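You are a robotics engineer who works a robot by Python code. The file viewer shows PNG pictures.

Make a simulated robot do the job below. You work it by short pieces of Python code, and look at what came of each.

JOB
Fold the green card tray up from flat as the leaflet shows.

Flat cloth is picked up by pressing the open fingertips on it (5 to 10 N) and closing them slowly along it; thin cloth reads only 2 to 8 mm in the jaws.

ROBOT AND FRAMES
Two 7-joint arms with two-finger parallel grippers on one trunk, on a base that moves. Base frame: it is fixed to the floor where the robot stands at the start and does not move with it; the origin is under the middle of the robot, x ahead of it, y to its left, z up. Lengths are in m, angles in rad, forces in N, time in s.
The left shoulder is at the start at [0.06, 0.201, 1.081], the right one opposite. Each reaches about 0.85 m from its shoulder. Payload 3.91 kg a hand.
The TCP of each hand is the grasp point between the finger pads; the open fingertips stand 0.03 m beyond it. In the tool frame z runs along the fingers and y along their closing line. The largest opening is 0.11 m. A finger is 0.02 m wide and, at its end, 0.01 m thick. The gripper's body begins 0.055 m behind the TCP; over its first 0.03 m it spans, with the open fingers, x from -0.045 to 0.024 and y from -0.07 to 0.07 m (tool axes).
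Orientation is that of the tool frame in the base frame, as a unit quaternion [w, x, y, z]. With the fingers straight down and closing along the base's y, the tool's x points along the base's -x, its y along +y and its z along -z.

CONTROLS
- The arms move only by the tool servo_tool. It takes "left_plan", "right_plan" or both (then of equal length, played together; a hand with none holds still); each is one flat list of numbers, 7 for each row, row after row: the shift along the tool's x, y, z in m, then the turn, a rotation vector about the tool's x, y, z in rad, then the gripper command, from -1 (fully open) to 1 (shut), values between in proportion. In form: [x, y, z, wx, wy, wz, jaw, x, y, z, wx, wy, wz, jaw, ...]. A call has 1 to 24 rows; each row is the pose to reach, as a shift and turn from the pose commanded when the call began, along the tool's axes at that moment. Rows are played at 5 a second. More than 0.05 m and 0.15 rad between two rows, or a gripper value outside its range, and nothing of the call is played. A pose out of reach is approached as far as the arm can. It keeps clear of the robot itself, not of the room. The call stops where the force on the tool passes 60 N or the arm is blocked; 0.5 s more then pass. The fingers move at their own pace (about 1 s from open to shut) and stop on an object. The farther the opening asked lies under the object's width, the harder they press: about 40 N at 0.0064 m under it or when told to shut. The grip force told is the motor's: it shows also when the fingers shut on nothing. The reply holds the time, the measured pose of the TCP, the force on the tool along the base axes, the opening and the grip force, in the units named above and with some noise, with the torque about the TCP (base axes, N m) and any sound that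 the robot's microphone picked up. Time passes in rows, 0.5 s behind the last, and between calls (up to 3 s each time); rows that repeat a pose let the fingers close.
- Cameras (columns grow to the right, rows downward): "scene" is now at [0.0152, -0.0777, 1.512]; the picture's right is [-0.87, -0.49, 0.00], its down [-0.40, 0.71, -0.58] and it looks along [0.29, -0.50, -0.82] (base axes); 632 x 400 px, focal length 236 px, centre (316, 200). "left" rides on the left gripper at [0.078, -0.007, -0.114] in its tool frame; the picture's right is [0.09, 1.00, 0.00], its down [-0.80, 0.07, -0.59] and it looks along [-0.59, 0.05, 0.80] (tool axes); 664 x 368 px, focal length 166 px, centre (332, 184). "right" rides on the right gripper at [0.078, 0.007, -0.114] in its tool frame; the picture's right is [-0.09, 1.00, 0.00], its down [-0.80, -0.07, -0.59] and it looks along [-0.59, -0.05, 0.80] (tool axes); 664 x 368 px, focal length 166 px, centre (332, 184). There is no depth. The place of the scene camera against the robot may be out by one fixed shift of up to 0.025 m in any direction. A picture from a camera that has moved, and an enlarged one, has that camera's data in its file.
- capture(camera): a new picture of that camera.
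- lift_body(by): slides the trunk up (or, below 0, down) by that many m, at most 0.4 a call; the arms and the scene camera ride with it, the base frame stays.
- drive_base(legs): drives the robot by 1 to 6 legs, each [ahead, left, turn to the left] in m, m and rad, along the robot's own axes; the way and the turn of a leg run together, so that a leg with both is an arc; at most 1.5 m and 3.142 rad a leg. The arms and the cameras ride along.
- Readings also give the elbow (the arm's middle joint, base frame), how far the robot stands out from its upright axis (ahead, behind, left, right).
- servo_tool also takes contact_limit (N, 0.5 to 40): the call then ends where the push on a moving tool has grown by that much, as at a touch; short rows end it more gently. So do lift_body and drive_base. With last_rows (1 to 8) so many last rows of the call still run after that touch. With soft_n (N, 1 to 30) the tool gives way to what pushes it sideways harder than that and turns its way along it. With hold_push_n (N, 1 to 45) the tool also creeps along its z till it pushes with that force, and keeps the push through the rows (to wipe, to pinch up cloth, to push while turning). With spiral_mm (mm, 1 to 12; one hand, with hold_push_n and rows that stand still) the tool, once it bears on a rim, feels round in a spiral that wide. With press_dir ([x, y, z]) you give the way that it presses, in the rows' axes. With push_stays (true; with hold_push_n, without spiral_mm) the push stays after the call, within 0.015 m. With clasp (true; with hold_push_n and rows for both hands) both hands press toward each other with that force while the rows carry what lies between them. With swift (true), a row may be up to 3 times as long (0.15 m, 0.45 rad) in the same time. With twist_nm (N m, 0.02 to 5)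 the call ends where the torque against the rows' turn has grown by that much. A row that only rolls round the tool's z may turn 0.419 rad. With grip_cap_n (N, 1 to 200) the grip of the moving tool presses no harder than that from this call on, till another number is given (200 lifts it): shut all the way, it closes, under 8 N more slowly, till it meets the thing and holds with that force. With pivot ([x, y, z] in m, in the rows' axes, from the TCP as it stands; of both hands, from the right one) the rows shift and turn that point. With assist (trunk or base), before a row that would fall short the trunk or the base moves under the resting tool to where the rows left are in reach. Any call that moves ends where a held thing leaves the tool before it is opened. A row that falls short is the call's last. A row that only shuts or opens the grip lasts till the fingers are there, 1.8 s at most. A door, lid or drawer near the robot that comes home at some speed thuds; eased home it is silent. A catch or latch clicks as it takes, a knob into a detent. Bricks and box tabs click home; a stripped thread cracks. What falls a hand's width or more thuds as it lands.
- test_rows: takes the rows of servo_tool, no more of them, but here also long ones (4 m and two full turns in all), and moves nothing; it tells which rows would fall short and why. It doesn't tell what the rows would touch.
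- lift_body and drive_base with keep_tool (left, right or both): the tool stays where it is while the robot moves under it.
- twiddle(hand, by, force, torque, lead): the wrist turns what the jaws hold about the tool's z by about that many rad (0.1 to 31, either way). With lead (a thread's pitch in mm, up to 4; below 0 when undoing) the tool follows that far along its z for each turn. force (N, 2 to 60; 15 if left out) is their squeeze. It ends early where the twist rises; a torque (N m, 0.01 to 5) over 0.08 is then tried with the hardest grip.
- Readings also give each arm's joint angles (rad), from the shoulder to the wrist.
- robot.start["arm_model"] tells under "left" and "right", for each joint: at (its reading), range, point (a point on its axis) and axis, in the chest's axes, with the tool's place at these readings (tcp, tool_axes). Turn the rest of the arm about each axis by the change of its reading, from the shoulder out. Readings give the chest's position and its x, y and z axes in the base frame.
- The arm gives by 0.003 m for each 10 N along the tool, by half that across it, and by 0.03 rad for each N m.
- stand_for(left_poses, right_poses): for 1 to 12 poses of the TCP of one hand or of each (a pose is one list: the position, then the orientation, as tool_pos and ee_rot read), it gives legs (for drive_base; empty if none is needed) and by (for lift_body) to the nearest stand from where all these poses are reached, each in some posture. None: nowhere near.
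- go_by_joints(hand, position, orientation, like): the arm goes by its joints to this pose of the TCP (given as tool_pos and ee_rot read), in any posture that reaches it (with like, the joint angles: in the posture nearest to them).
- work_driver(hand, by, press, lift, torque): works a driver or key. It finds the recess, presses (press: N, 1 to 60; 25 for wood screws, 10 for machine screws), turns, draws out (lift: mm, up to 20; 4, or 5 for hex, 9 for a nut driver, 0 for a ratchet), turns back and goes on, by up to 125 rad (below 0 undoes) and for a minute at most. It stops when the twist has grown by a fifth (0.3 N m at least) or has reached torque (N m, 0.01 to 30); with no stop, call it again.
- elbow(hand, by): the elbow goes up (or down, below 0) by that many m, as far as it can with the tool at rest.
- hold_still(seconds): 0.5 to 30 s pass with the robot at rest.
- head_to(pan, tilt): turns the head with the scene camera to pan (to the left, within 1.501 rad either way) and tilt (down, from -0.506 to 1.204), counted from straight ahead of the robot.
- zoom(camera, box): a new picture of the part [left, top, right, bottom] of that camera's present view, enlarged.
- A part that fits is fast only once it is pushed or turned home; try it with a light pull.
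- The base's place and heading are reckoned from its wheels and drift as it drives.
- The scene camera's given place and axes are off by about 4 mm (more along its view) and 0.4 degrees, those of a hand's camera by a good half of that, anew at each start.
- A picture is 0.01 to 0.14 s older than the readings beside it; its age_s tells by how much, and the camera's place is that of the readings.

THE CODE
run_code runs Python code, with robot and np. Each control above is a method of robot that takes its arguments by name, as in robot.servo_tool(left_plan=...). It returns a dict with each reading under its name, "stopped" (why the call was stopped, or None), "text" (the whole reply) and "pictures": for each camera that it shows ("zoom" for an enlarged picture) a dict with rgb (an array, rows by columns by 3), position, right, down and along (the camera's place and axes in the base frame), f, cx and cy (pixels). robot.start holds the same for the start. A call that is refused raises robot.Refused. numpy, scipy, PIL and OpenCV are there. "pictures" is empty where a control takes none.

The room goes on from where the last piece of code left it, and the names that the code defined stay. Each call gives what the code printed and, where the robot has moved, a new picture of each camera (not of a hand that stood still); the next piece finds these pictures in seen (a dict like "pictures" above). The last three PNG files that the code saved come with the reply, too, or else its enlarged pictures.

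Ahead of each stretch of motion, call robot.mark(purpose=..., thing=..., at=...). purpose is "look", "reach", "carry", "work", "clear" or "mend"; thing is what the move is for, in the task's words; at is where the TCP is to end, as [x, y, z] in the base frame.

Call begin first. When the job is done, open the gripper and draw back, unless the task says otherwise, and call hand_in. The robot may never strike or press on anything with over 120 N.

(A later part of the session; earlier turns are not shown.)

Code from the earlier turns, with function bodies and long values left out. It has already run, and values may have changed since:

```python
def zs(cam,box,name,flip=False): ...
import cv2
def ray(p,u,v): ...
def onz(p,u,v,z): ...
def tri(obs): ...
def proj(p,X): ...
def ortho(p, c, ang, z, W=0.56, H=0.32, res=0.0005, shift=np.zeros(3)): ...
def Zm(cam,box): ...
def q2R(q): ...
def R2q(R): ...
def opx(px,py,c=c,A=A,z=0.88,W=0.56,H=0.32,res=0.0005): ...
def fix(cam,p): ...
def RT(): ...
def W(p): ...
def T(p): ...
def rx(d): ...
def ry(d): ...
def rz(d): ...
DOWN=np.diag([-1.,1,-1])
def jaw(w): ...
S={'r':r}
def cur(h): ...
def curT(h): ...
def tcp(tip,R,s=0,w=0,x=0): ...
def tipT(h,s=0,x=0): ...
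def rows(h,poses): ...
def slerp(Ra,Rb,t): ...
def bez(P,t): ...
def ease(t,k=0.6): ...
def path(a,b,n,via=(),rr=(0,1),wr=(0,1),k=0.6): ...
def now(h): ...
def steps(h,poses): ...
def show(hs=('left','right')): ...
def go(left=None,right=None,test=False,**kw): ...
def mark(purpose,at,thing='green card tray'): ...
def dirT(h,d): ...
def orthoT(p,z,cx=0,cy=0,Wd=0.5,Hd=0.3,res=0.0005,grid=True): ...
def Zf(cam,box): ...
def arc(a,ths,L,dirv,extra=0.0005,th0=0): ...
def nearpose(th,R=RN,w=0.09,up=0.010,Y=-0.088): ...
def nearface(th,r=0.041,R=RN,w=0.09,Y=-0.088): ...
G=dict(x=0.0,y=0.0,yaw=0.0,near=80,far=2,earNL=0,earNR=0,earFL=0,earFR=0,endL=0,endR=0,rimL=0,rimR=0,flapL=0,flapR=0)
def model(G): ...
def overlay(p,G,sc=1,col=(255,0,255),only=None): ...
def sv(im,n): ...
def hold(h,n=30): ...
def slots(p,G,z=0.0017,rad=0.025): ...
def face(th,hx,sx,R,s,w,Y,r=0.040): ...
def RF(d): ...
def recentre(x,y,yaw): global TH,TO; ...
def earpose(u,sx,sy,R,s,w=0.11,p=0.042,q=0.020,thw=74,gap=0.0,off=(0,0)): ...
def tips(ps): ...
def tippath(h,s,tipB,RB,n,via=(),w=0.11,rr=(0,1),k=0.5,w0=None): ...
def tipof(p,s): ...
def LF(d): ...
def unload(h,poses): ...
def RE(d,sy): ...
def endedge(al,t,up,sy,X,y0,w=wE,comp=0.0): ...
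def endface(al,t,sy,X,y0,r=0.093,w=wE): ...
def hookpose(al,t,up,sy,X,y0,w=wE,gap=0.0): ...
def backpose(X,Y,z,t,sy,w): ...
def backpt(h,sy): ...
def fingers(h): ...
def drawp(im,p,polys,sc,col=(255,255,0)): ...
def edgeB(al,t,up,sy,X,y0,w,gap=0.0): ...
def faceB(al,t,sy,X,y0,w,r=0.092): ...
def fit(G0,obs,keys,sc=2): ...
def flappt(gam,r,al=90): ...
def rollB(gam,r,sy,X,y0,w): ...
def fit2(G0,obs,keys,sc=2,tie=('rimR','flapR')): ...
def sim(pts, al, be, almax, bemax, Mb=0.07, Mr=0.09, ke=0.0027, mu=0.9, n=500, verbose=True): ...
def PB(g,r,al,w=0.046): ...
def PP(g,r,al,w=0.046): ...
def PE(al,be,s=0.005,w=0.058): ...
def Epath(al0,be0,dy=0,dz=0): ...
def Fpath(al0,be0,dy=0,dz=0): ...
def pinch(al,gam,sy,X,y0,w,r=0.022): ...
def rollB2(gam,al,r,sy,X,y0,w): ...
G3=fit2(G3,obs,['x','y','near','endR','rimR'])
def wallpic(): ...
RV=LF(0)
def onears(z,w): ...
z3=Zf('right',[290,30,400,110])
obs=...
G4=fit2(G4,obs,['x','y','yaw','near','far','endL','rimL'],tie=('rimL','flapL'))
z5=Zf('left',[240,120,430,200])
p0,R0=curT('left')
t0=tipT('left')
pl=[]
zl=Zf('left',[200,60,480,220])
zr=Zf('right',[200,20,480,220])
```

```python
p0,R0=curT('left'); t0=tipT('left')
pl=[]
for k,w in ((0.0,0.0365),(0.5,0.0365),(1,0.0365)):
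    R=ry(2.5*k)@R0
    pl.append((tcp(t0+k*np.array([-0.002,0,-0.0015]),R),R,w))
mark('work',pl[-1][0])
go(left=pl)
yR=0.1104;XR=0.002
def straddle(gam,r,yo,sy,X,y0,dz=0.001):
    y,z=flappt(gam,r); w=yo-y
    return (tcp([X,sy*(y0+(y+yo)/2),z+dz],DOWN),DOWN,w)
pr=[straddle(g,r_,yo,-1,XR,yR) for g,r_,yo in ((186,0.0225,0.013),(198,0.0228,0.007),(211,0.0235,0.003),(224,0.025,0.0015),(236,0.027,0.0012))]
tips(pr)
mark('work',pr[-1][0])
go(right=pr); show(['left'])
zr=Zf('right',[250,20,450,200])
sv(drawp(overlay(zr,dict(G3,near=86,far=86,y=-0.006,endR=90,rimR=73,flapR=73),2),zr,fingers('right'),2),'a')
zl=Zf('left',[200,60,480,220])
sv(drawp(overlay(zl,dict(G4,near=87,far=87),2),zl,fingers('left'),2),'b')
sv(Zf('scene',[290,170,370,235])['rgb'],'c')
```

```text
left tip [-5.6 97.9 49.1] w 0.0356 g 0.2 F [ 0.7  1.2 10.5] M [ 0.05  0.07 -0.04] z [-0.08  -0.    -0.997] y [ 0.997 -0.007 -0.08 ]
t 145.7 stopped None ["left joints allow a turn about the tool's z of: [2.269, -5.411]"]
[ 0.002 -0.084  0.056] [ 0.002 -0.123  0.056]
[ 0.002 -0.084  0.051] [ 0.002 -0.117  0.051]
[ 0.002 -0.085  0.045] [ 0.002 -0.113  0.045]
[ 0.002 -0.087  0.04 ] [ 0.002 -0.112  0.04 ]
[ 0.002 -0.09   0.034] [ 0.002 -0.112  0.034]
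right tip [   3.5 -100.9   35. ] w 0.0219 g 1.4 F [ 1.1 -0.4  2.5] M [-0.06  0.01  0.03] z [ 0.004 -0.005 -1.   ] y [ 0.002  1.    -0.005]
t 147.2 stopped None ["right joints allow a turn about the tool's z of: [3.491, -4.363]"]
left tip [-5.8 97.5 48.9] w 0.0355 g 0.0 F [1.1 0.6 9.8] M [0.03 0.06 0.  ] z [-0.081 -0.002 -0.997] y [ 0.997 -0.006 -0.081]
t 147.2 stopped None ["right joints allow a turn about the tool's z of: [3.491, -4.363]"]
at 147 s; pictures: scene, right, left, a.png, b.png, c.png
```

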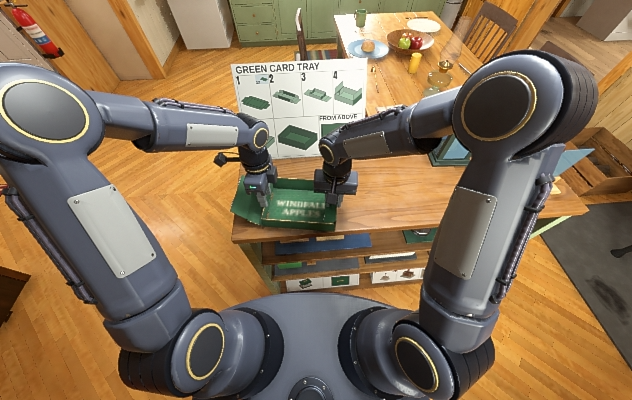

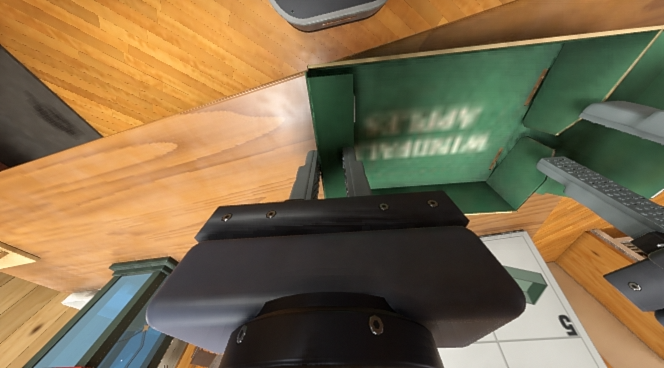

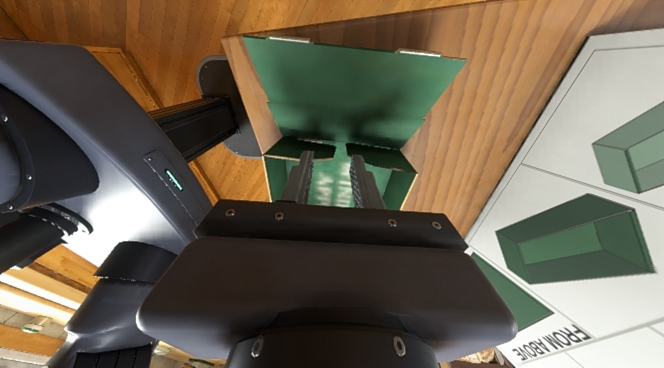

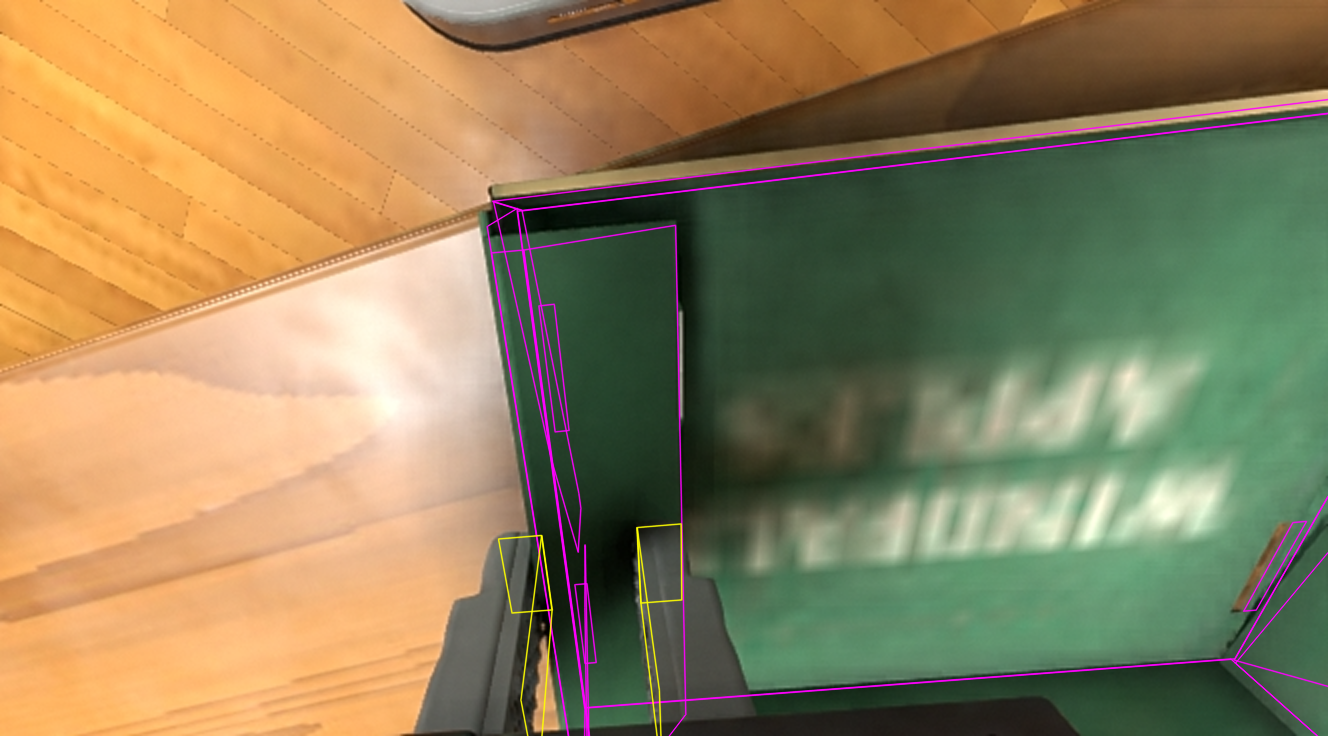

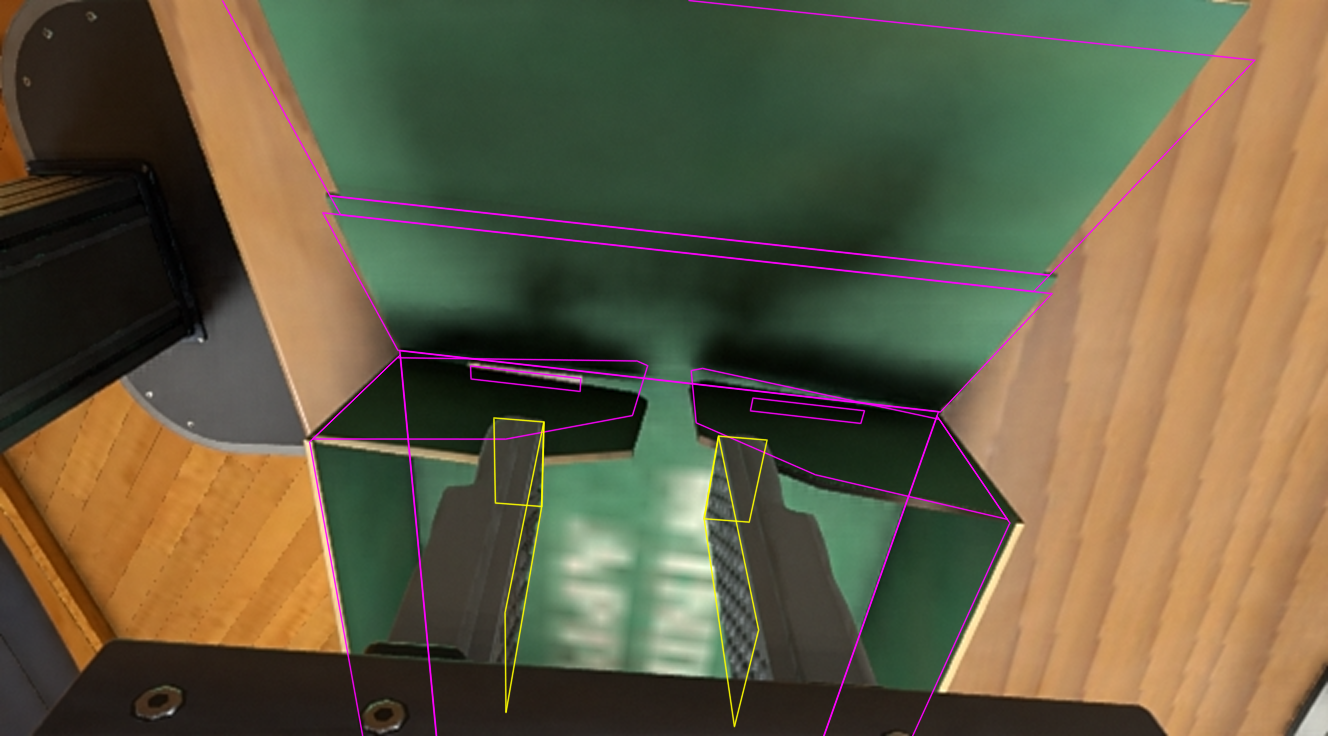

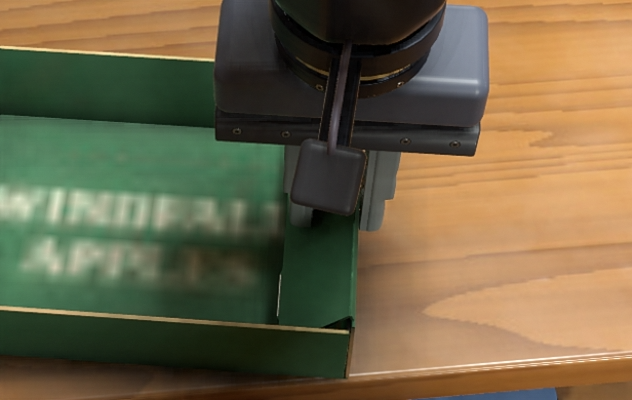

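```python
pr=[straddle(g,r_,0.0012,-1,XR,yR) for g,r_ in ((245,0.030),(254,0.033),(262,0.035))]
fin=(tcp([XR,-(yR-0.0026),0.0195],DOWN),DOWN,0.002)
pr+=[(fin[0]+np.array([0,0.0008,0]),DOWN,0.0065),fin]
tips(pr)
mark('work',fin[0])
go(right=pr,grip_cap_n=25); show(['left'])
print(S['r']['text'][-400:])
zr=Zf('right',[270,40,420,190])
sv(drawp(overlay(zr,dict(G3,near=86,far=86,y=-0.006,endR=90,rimR=90,flapR=90),2),zr,fingers('right'),2),'a')
sv(Zf('scene',[305,180,355,235])['rgb'],'b')
```

```text
[ 0.002 -0.092  0.029] [ 0.002 -0.112  0.029]
[ 0.002 -0.096  0.024] [ 0.002 -0.112  0.024]
[ 0.002 -0.1    0.02 ] [ 0.002 -0.112  0.02 ]
[ 0.002 -0.104  0.02 ] [ 0.002 -0.11   0.02 ]
[ 0.002 -0.107  0.02 ] [ 0.002 -0.109  0.02 ]
right tip [  -0.4 -108.2   21.5] w 0.0049 g 27.8 F [ 0.2 -3.7  3.8] M [-0.16  0.16 -0.02] z [ 0.001 -0.002 -1.   ] y [-0.     1.    -0.002]
t 148.9 stopped None ["right joints allow a turn about the tool's z of: [3.491, -4.363]"]
left tip [-6.  97.6 48.8] w 0.0354 g 0.0 F [0.4 0.5 9.3] M [ 0.07  0.09 -0.04] z [-0.082 -0.001 -0.997] y [ 0.997 -0.005 -0.082]
t 148.9 stopped None ["right joints allow a turn about the tool's z of: [3.491, -4.363]"]
ight_elbow: [0.2695, -0.5772, 1.354]
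right joints allow a turn about the tool's z of: [3.491, -4.363]
trunk travel left (down, up): [-0.525, 0.065]
robot x, y, heading: [0.1521, -0.2614, -0.507]
stands out: [0.513, 0.287, 0.352, 0.292]
chest position: [0.1533, -0.2637, 1.0819]
chest axes: [[0.8745, -0.4851, -0.0017], [0.4851, 0.8745, 0.0001], [0.0014, -0.0009, 1.0]]
head pan, tilt: [-0.002, 0.981]
at 149 s; pictures: scene, right, a.png, b.png
```

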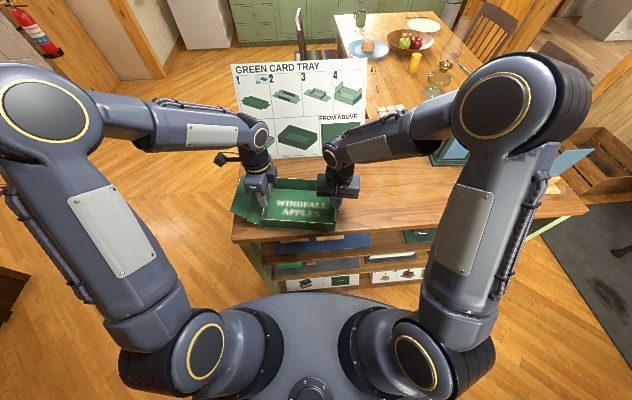

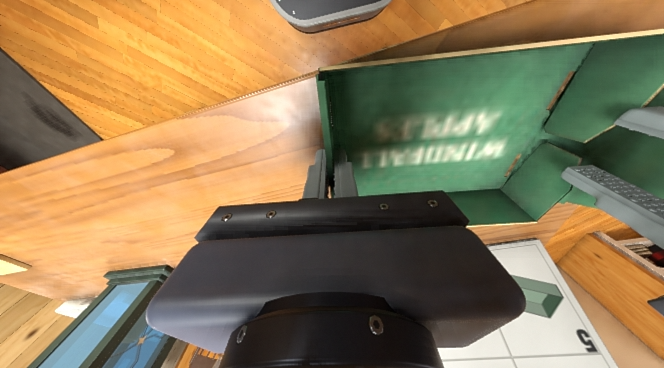

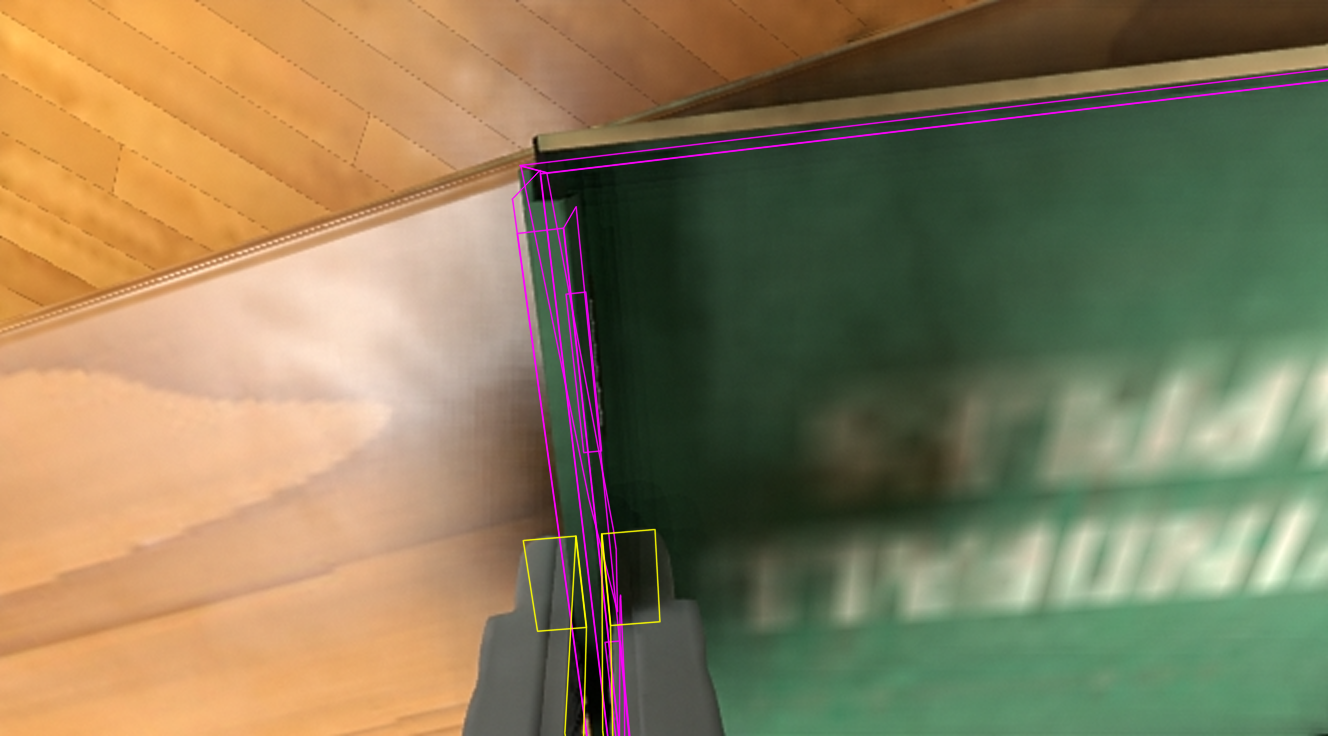

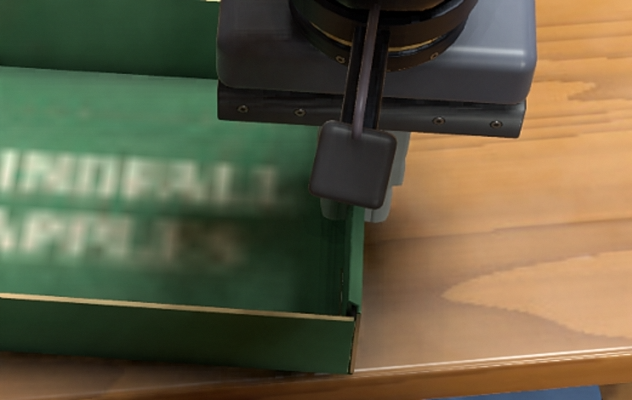

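```python
print(S['r']['text']); print([k for k in S['r'].keys()])
def bright(im,g=0.5,sc=2): return cv2.resize((255*(im/255.)**g).astype(np.uint8),None,fx=sc,fy=sc,interpolation=cv2.INTER_CUBIC)
z=Zm('right',[305,60,365,150]); sv(bright(z['rgb']),'a')
z=Zm('scene',[318,200,343,228]); sv(bright(z['rgb'],0.55),'b')
```

```text
t: 148.9
left_tool_pos: [0.6002, -0.3575, 0.9587]
left_ee_rot: [-0.036, 0.883, 0.468, -0.02]
left_contact_force: [0.6, 0.2, 9.3]
left_wrist_torque: [0.11, 0.03, -0.04]
left_width: 0.0354
left_finger_force: 0.0
left_joint angles: [-0.079, 0.606, 0.201, 1.782, -0.52, 1.011, -1.058]
left_elbow: [0.5095, -0.1405, 1.3457]
right_tool_pos: [0.4882, -0.5302, 0.9315]
right_ee_rot: [0.0, 0.291, 0.957, -0.001]
right_contact_force: [-1.9, -3.2, 3.8]
right_wrist_torque: [-0.04, 0.22, -0.02]
right_width: 0.0049
right_finger_force: 27.8
right_joint angles: [-0.365, 0.679, 0.005, 1.855, -0.469, 0.798, 0.819]
right_elbow: [0.2695, -0.5772, 1.354]
right joints allow a turn about the tool's z of: [3.491, -4.363]
trunk travel left (down, up): [-0.525, 0.065]
robot x, y, heading: [0.1521, -0.2614, -0.507]
stands out: [0.513, 0.287, 0.352, 0.292]
chest position: [0.1533, -0.2637, 1.0819]
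chest axes: [[0.8745, -0.4851, -0.0017], [0.4851, 0.8745, 0.0001], [0.0014, -0.0009, 1.0]]
head pan, tilt: [-0.002, 0.981]
['stopped', 'text', 't', 'left_tool_pos', 'left_ee_rot', 'left_contact_force', 'left_wrist_torque', 'left_width', 'left_finger_force', 'left_joint angles', 'left_elbow', 'right_tool_pos', 'right_ee_rot', 'right_contact_force', 'right_wrist_torque', 'right_width', 'right_finger_force', 'right_joint angles', 'right_elbow', "right joints allow a turn about the tool's z of", 'trunk travel left (down, up)', 'robot x, y, heading', 'stands out', 'chest position', 'chest axes', 'head pan, tilt', 'pictures']
at 149 s; pictures: a.png, b.png
```

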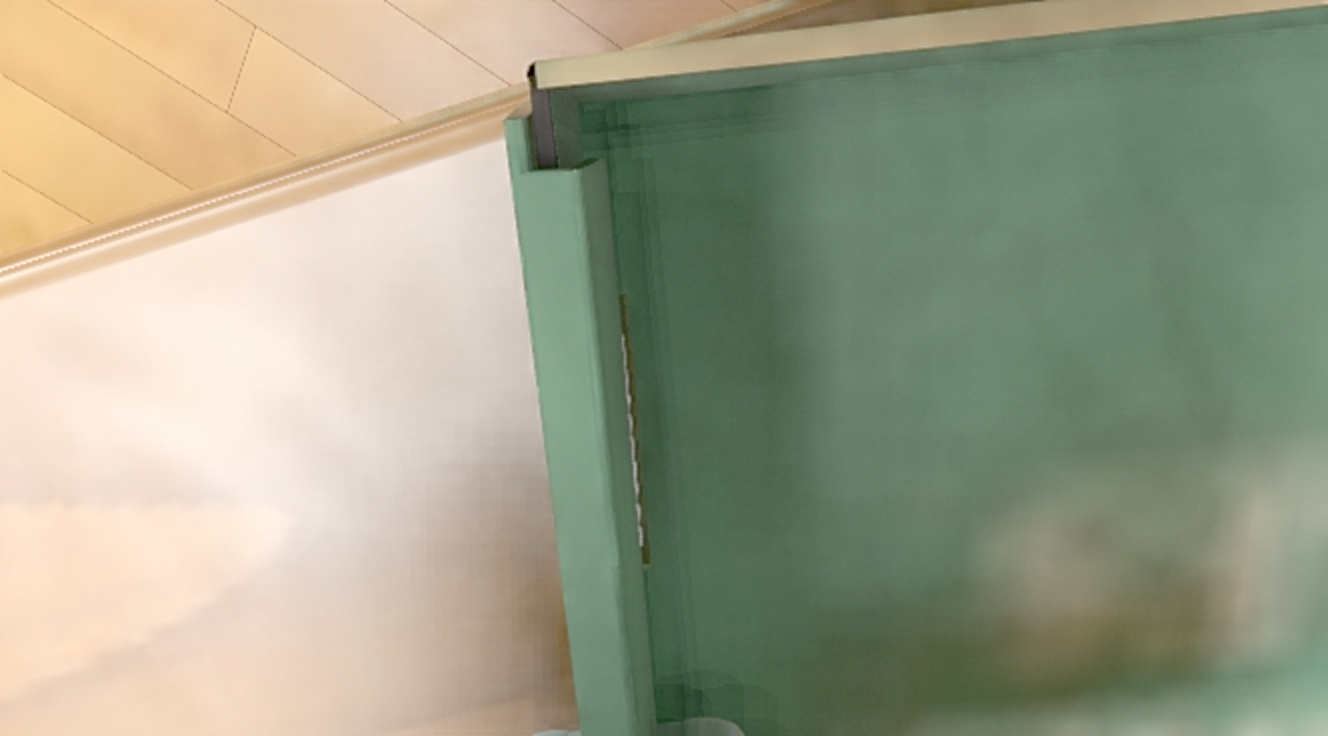

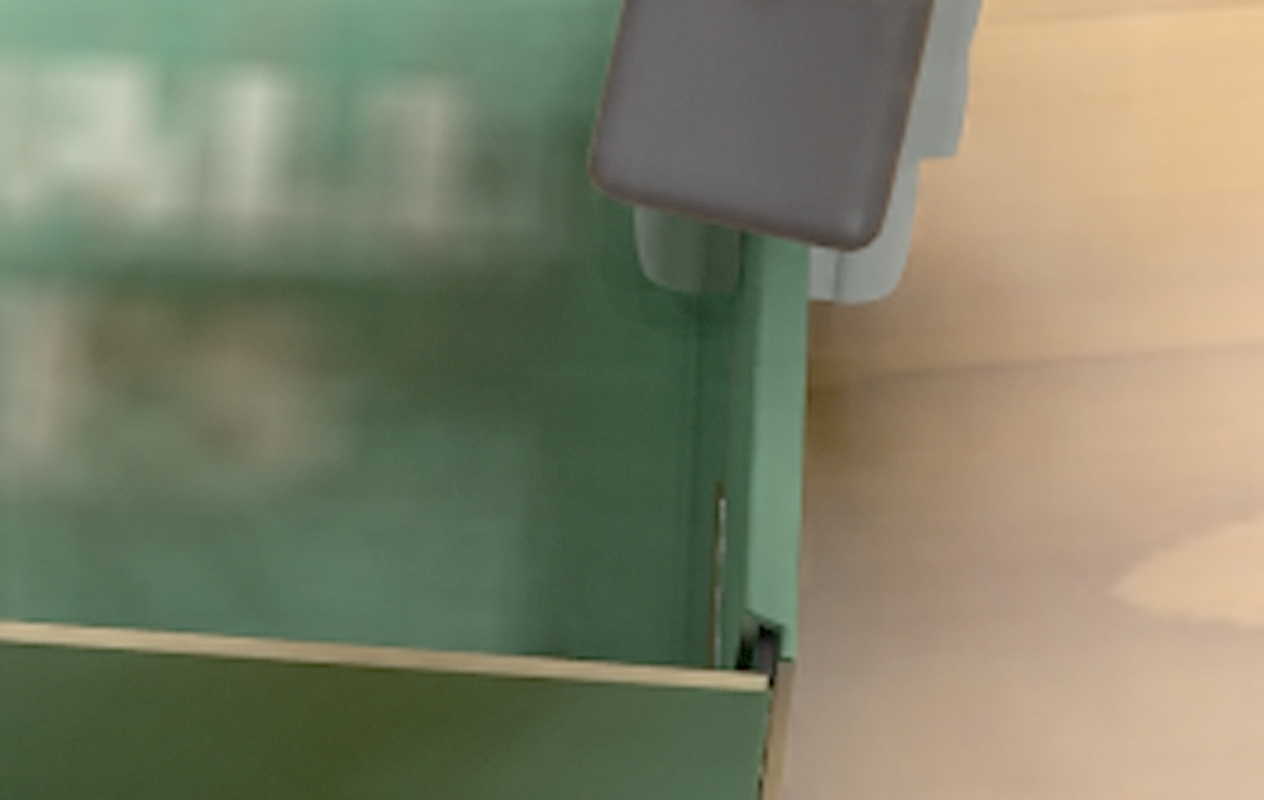

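```python
a=now('right')
b=(a[0]+np.array([0,0.003,0.002]),a[1],0.020)
mark('clear',b[0])
go(right=[(a[0],a[1],0.012),(a[0]+np.array([0,0.0015,0.001]),a[1],0.020),b,b]); show(['left'])
z=Zm('right',[295,60,375,170]); sv(bright(z['rgb']),'a')
z=Zm('scene',[310,190,350,230]); sv(bright(z['rgb'],0.55),'b')
```

```text
right tip [-1.000e-01 -1.043e+02  2.270e+01] w 0.0197 g 1.1 F [1.3 1.7 0.3] M [ 0.07 -0.01 -0.04] z [-0.004  0.005 -1.   ] y [0.002 1.    0.005]
t 151.2 stopped None ["right joints allow a turn about the tool's z of: [3.491, -4.363]"]
left tip [-6.  97.7 48.9] w 0.0355 g 0.0 F [1.4 0.3 9.4] M [0.01 0.07 0.  ] z [-0.081 -0.004 -0.997] y [ 0.997 -0.006 -0.081]
t 151.2 stopped None ["right joints allow a turn about the tool's z of: [3.491, -4.363]"]
at 151 s; pictures: scene, right, a.png, b.png
```

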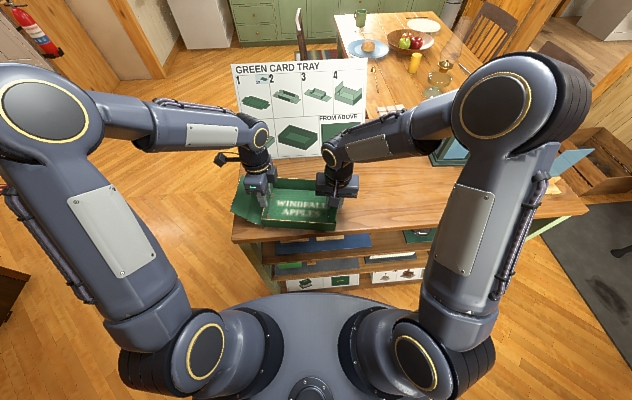

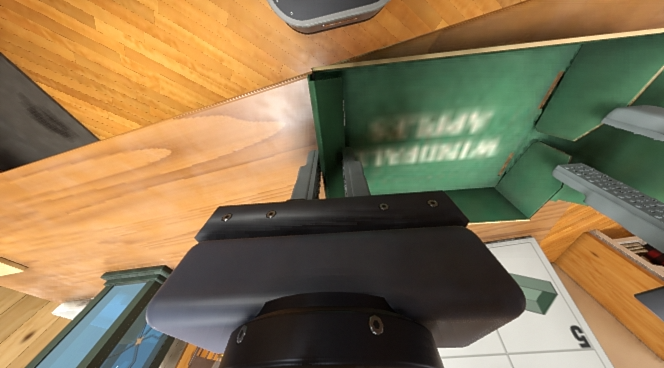

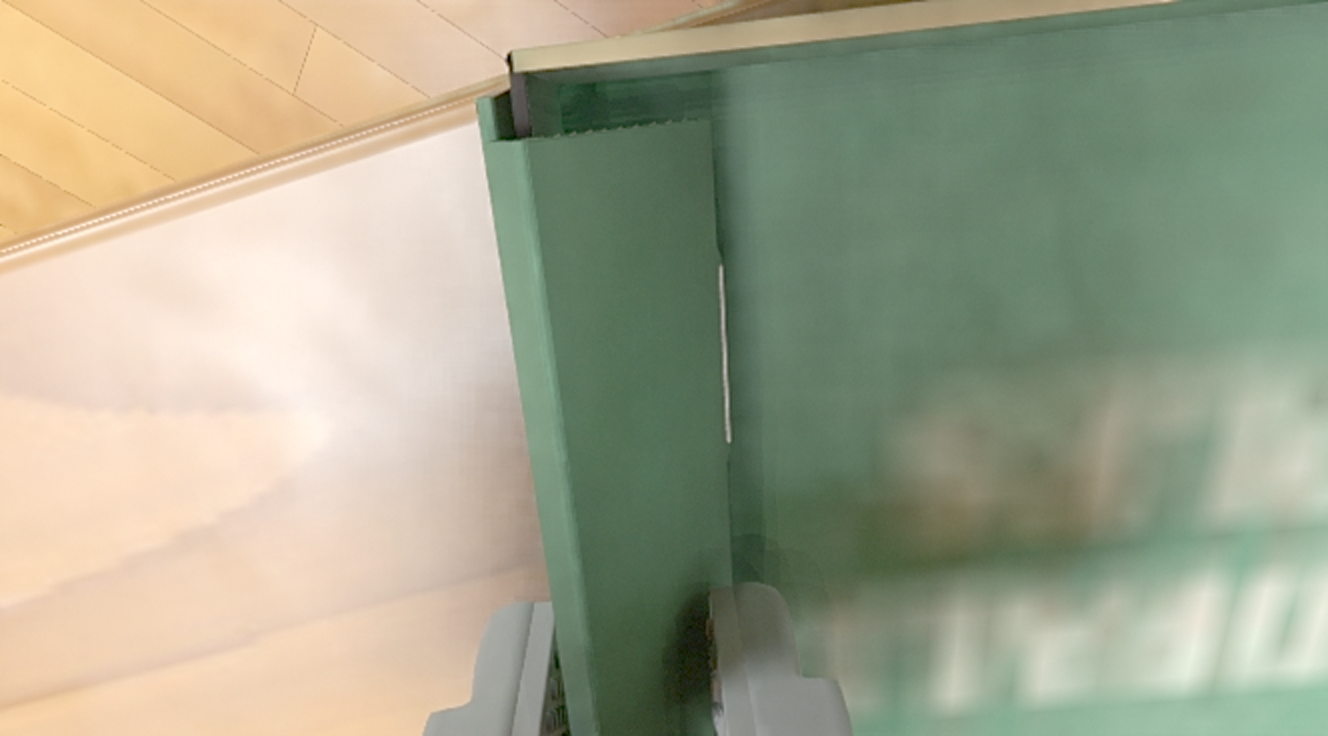

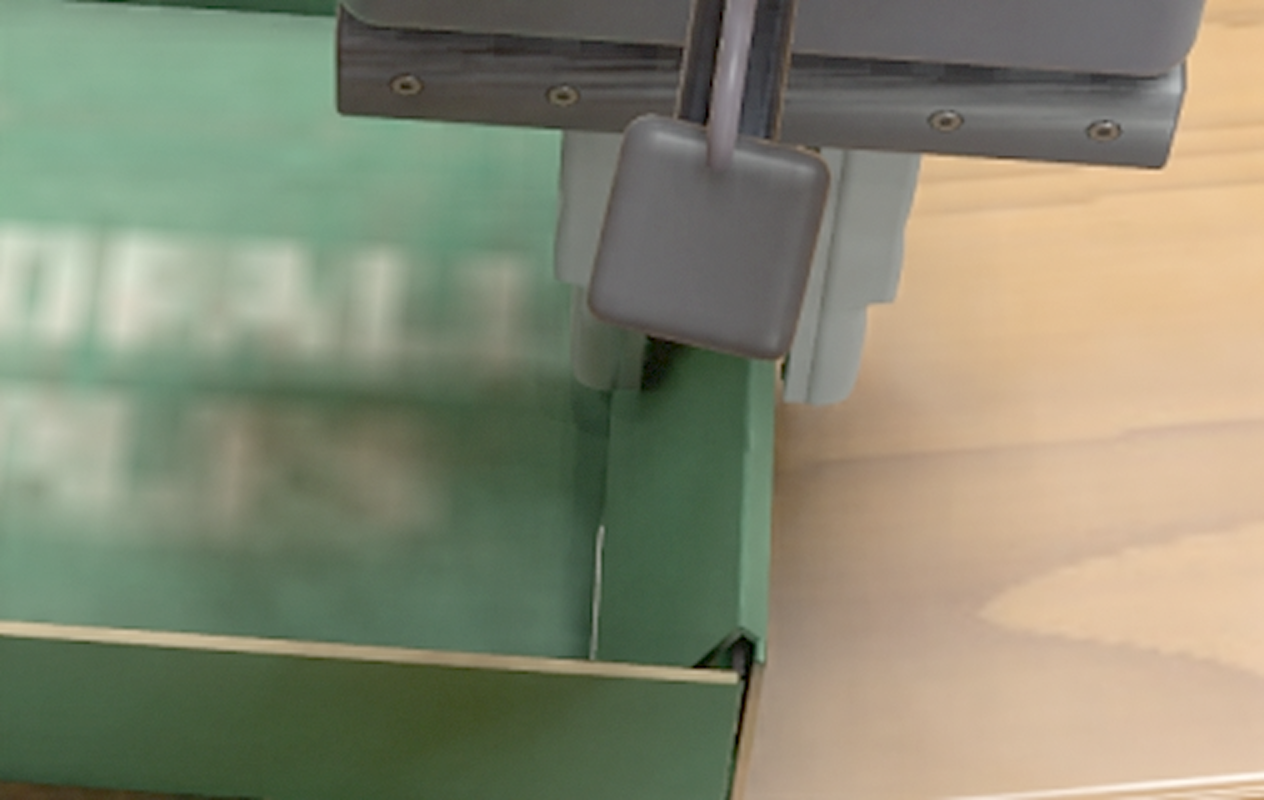

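```python
a=now('right')
c0=(tcp([XR,-(yR-0.0028),0.024],DOWN),DOWN,0.001)
mark('work',c0[0]-np.array([0,0,0.008]))
go(right=[((a[0]+c0[0])/2,DOWN,0.008),c0,c0],grip_cap_n=16)
a=now('right')
go(right=[(a[0]-np.array([0,0,dz]),a[1],0.001) for dz in (0.004,0.008,0.012,0.015,0.018,0.020)]); show(['left'])
z=Zm('right',[295,60,375,170]); sv(bright(z['rgb']),'a')
z=Zm('scene',[315,200,345,228]); sv(bright(z['rgb'],0.55),'b')
```

```text
right tip [   1.8 -107.8   21.7] w 0.0057 g 11.1 F [-0.1 -0.6 -0.4] M [-0.12  0.   -0.08] z [ 0.002 -0.001 -1.   ] y [-0.004  1.    -0.001]
t 152.3 stopped None ["right joints allow a turn about the tool's z of: [3.491, -4.363]"]
right tip [   2.8 -108.3   11.2] w 0.0061 g 15.7 F [-2.3 -4.3 22.3] M [-0.11  0.02 -0.01] z [ 0.009 -0.001 -1.   ] y [-0.     1.    -0.001]
t 154.1 stopped None ["right joints allow a turn about the tool's z of: [3.491, -4.363]"]
left tip [-5.8 97.9 48.6] w 0.0352 g 0.1 F [ 1.2 -0.2  8.5] M [-0.01  0.02  0.03] z [-0.081 -0.002 -0.997] y [ 0.997 -0.007 -0.081]
t 154.1 stopped None ["right joints allow a turn about the tool's z of: [3.491, -4.363]"]
at 154 s; pictures: scene, right, a.png, b.png
```

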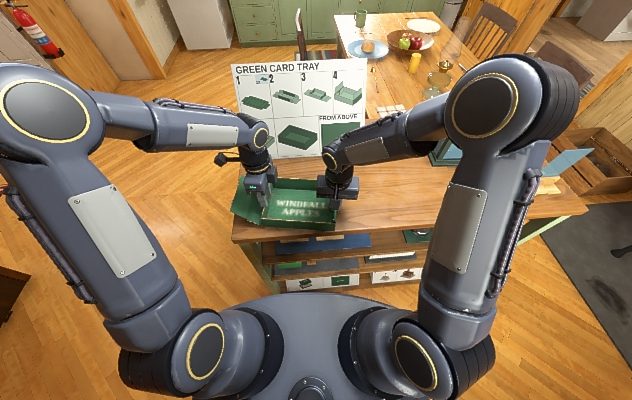

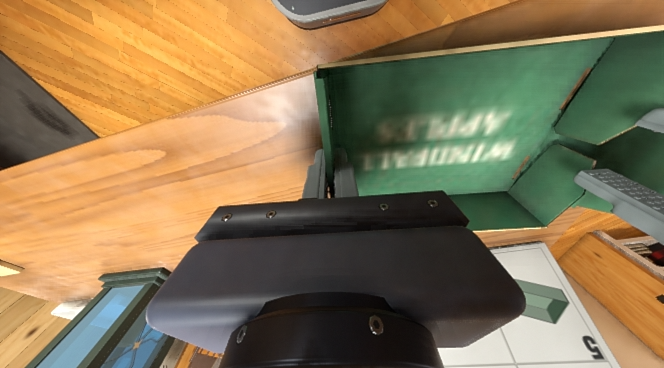

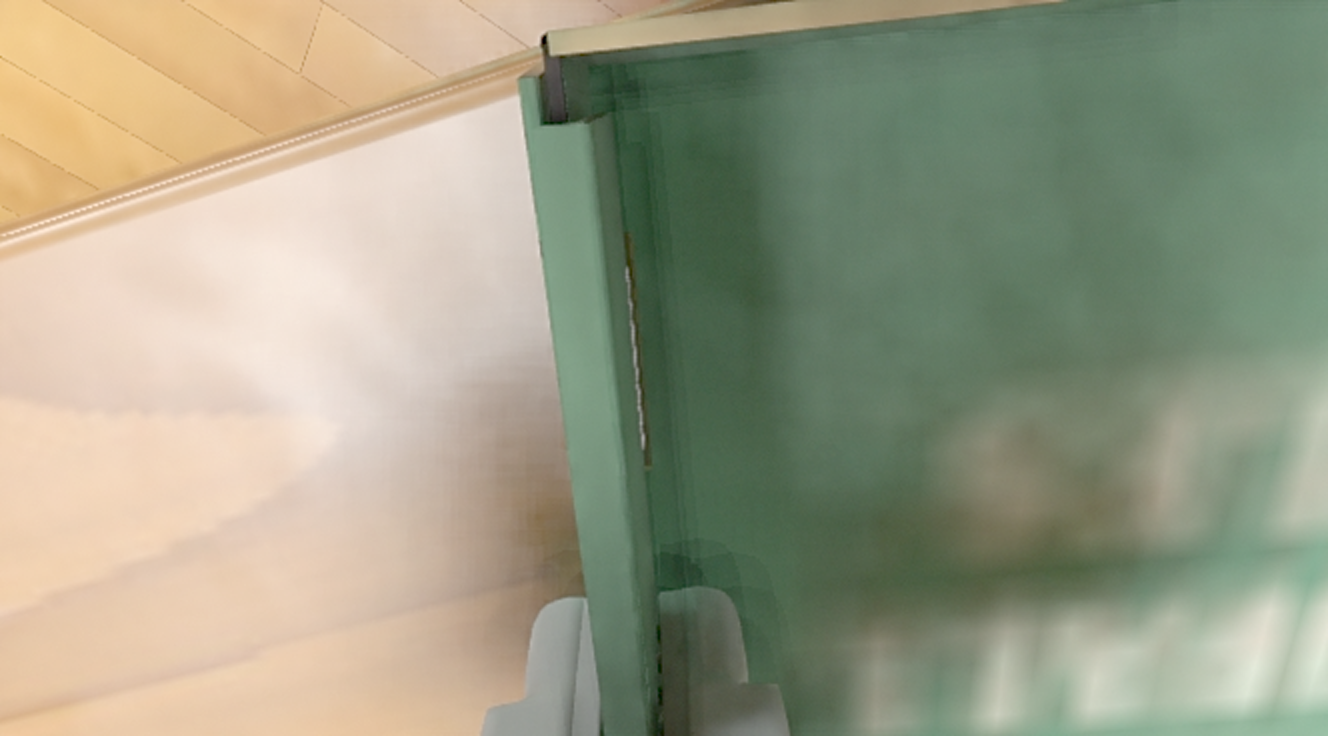

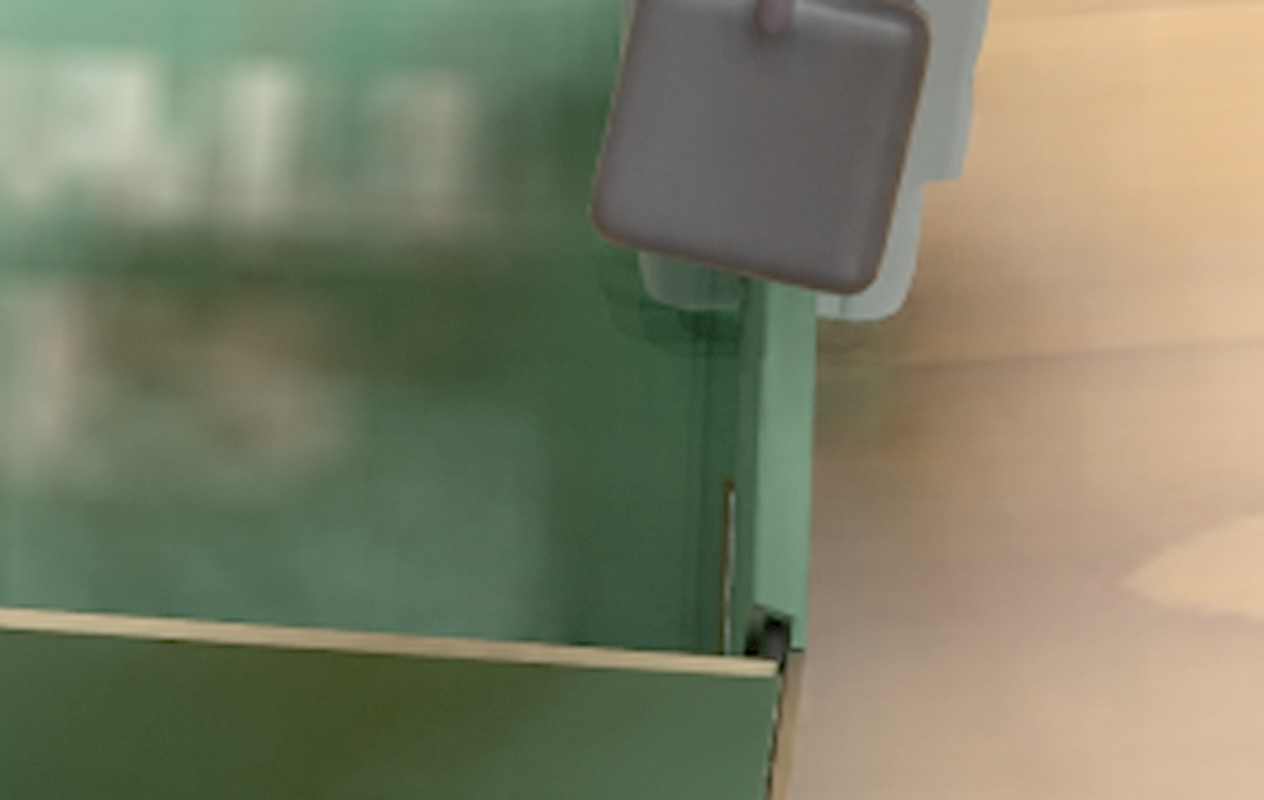

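```python
print(now('left'), now('right'))
```

```text
(array([-0.00337199,  0.09792847,  0.0785    ]), array([[ 0.00710494,  0.99672485, -0.08055496],
       [ 0.9999713 , -0.00729382, -0.00205073],
       [-0.00263157, -0.08053808, -0.99674806]]), 0.0365) (array([ 0.002576  , -0.10829421,  0.0412    ]), array([[-9.99961116e-01, -2.30138443e-04,  8.81550634e-03],
       [-2.43345234e-04,  9.99998850e-01, -1.49708845e-03],
       [-8.81515167e-03, -1.49917545e-03, -9.99960022e-01]]), 0.001)
at 154 s; pictures: none, as the robot has not moved
```

```python
for c in ('scene','left','right'):
    p=robot.capture(camera=c)['pictures'][c]
    sv(p['rgb'] if False else __import__('PIL.Image').Image.fromarray(p['rgb']).resize((p['rgb'].shape[1]*2,p['rgb'].shape[0]*2)), c+'_now.png') if False else None
    from PIL import Image
    Image.fromarray(p['rgb']).resize((p['rgb'].shape[1]*2,p['rgb'].shape[0]*2),Image.LANCZOS).save(c+'_now.png')
print(G4)
```

```text
{'x': np.float64(0.0003478579133184688), 'y': np.float64(-0.00532477775176372), 'yaw': np.float64(-0.1557897131785397), 'near': np.float64(81.7206620698165), 'far': np.float64(77.20585711943475), 'earNL': 83, 'earNR': 85, 'earFL': 83, 'earFR': 85, 'endL': np.float64(40.03165423096121), 'endR': 0, 'rimL': np.float64(2.6413246851656536), 'rimR': 0, 'flapL': np.float64(2.6413246851656536), 'flapR': 0}
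at 154 s; pictures: scene_now.png, left_now.png, right_now.png
```

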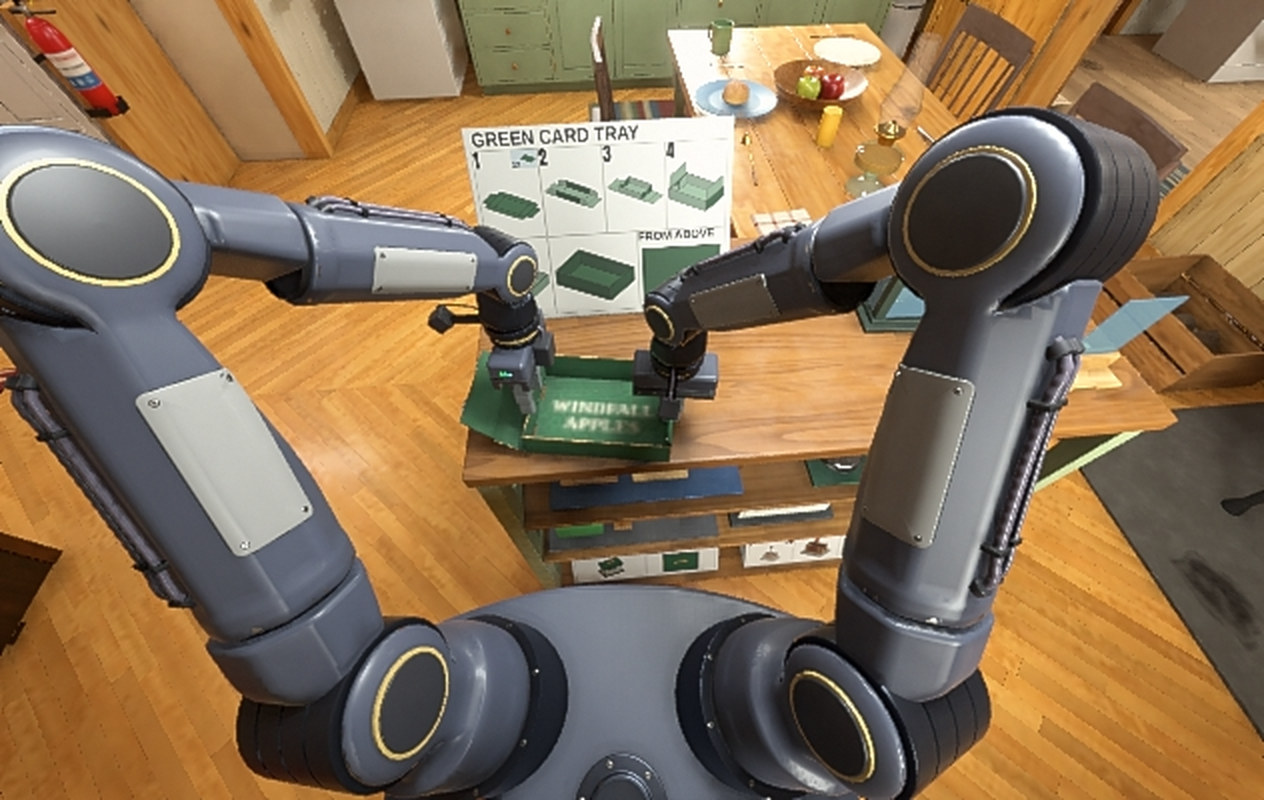

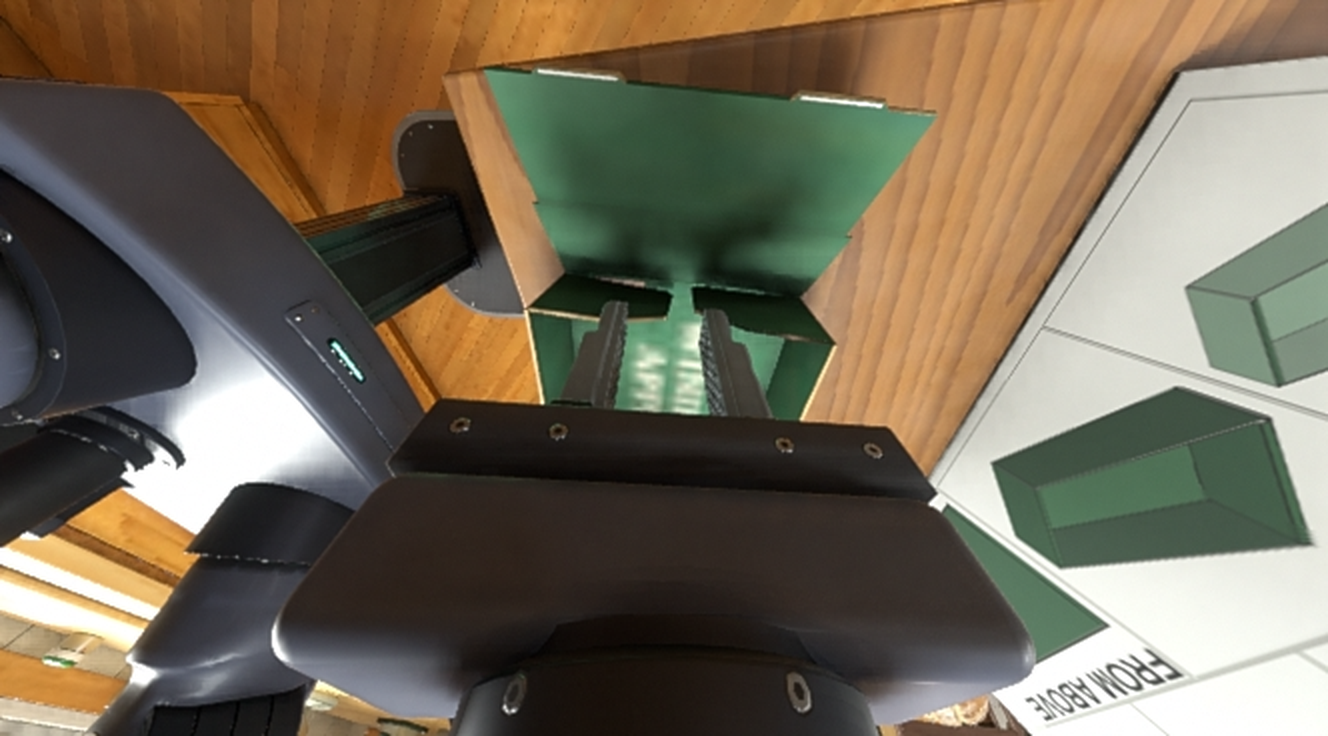

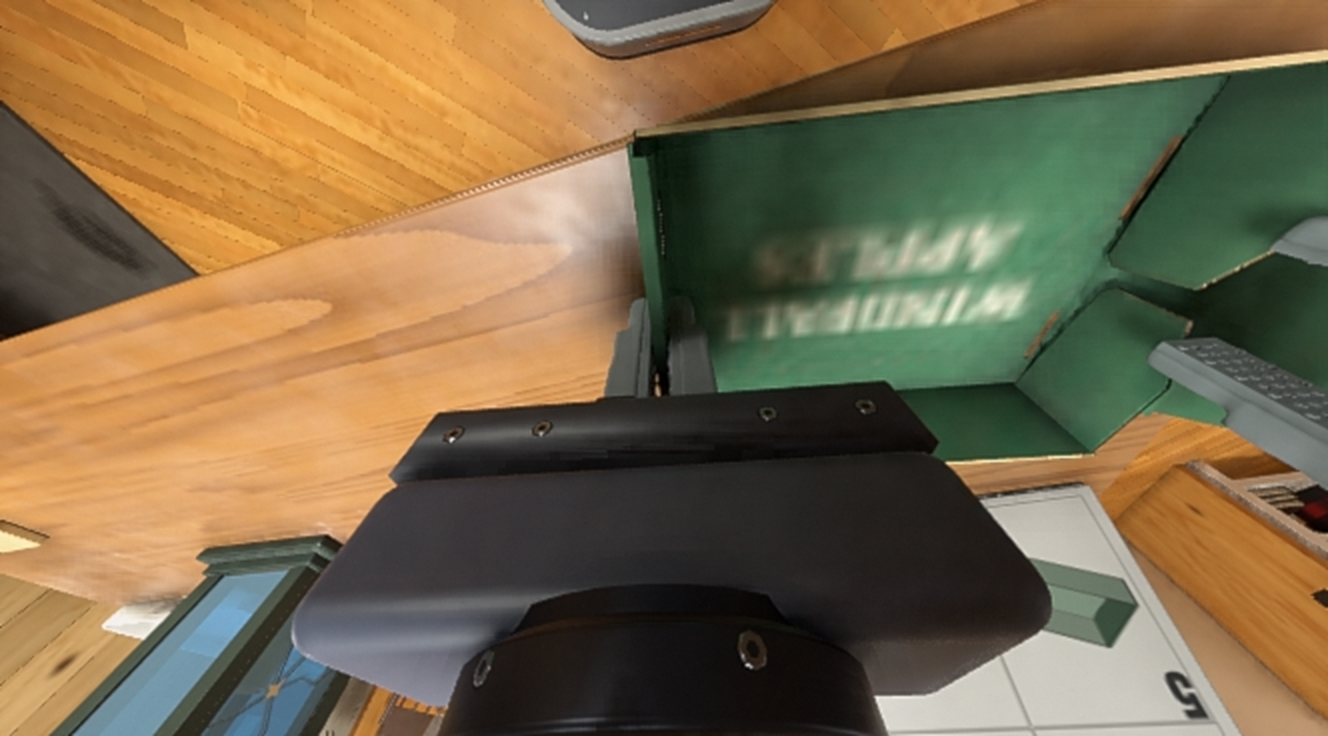

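```python
a=Zm('right',[295,55,365,135]); sv(bright(a['rgb']) if True else a['rgb'],'z1')
b=Zm('scene',[305,185,355,240]); sv(bright(b['rgb']),'z2')
c=Zm('right',[305,135,365,205]); sv(bright(c['rgb']),'z3')
print(a['rgb'].shape,b['rgb'].shape, T(a['position']), T(fix('scene',b)['position']))
print(S['r']['text'])
```

```text
(368, 664, 3) (400, 632, 3) [-0.07654386 -0.10090183  0.1547    ] [-0.38644935 -0.08221502  0.6301    ]
t: 154.1
left_tool_pos: [0.6005, -0.3574, 0.9585]
left_ee_rot: [-0.035, 0.883, 0.467, -0.02]
left_contact_force: [0.9, -0.8, 8.5]
left_wrist_torque: [0.0, 0.02, 0.03]
left_width: 0.0352
left_finger_force: 0.1
left_joint angles: [-0.079, 0.607, 0.201, 1.78, -0.522, 1.007, -1.058]
left_elbow: [0.5096, -0.1352, 1.3473]
right_tool_pos: [0.4906, -0.532, 0.9212]
right_ee_rot: [0.004, 0.291, 0.957, -0.002]
right_contact_force: [-4.3, -2.3, 22.3]
right_wrist_torque: [-0.08, 0.08, -0.01]
right_width: 0.0061
right_finger_force: 15.7
right_joint angles: [-0.368, 0.703, -0.007, 1.854, -0.482, 0.766, 0.826]
right_elbow: [0.2792, -0.5785, 1.3516]
right joints allow a turn about the tool's z of: [3.491, -4.363]
trunk travel left (down, up): [-0.525, 0.065]
robot x, y, heading: [0.1521, -0.2614, -0.507]
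stands out: [0.512, 0.287, 0.352, 0.293]
chest position: [0.1506, -0.2625, 1.0808]
chest axes: [[0.8745, -0.485, -0.0005], [0.485, 0.8745, 0.0002], [0.0003, -0.0004, 1.0]]
head pan, tilt: [-0.002, 0.981]
at 154 s; pictures: z1.png, z2.png, z3.png
```

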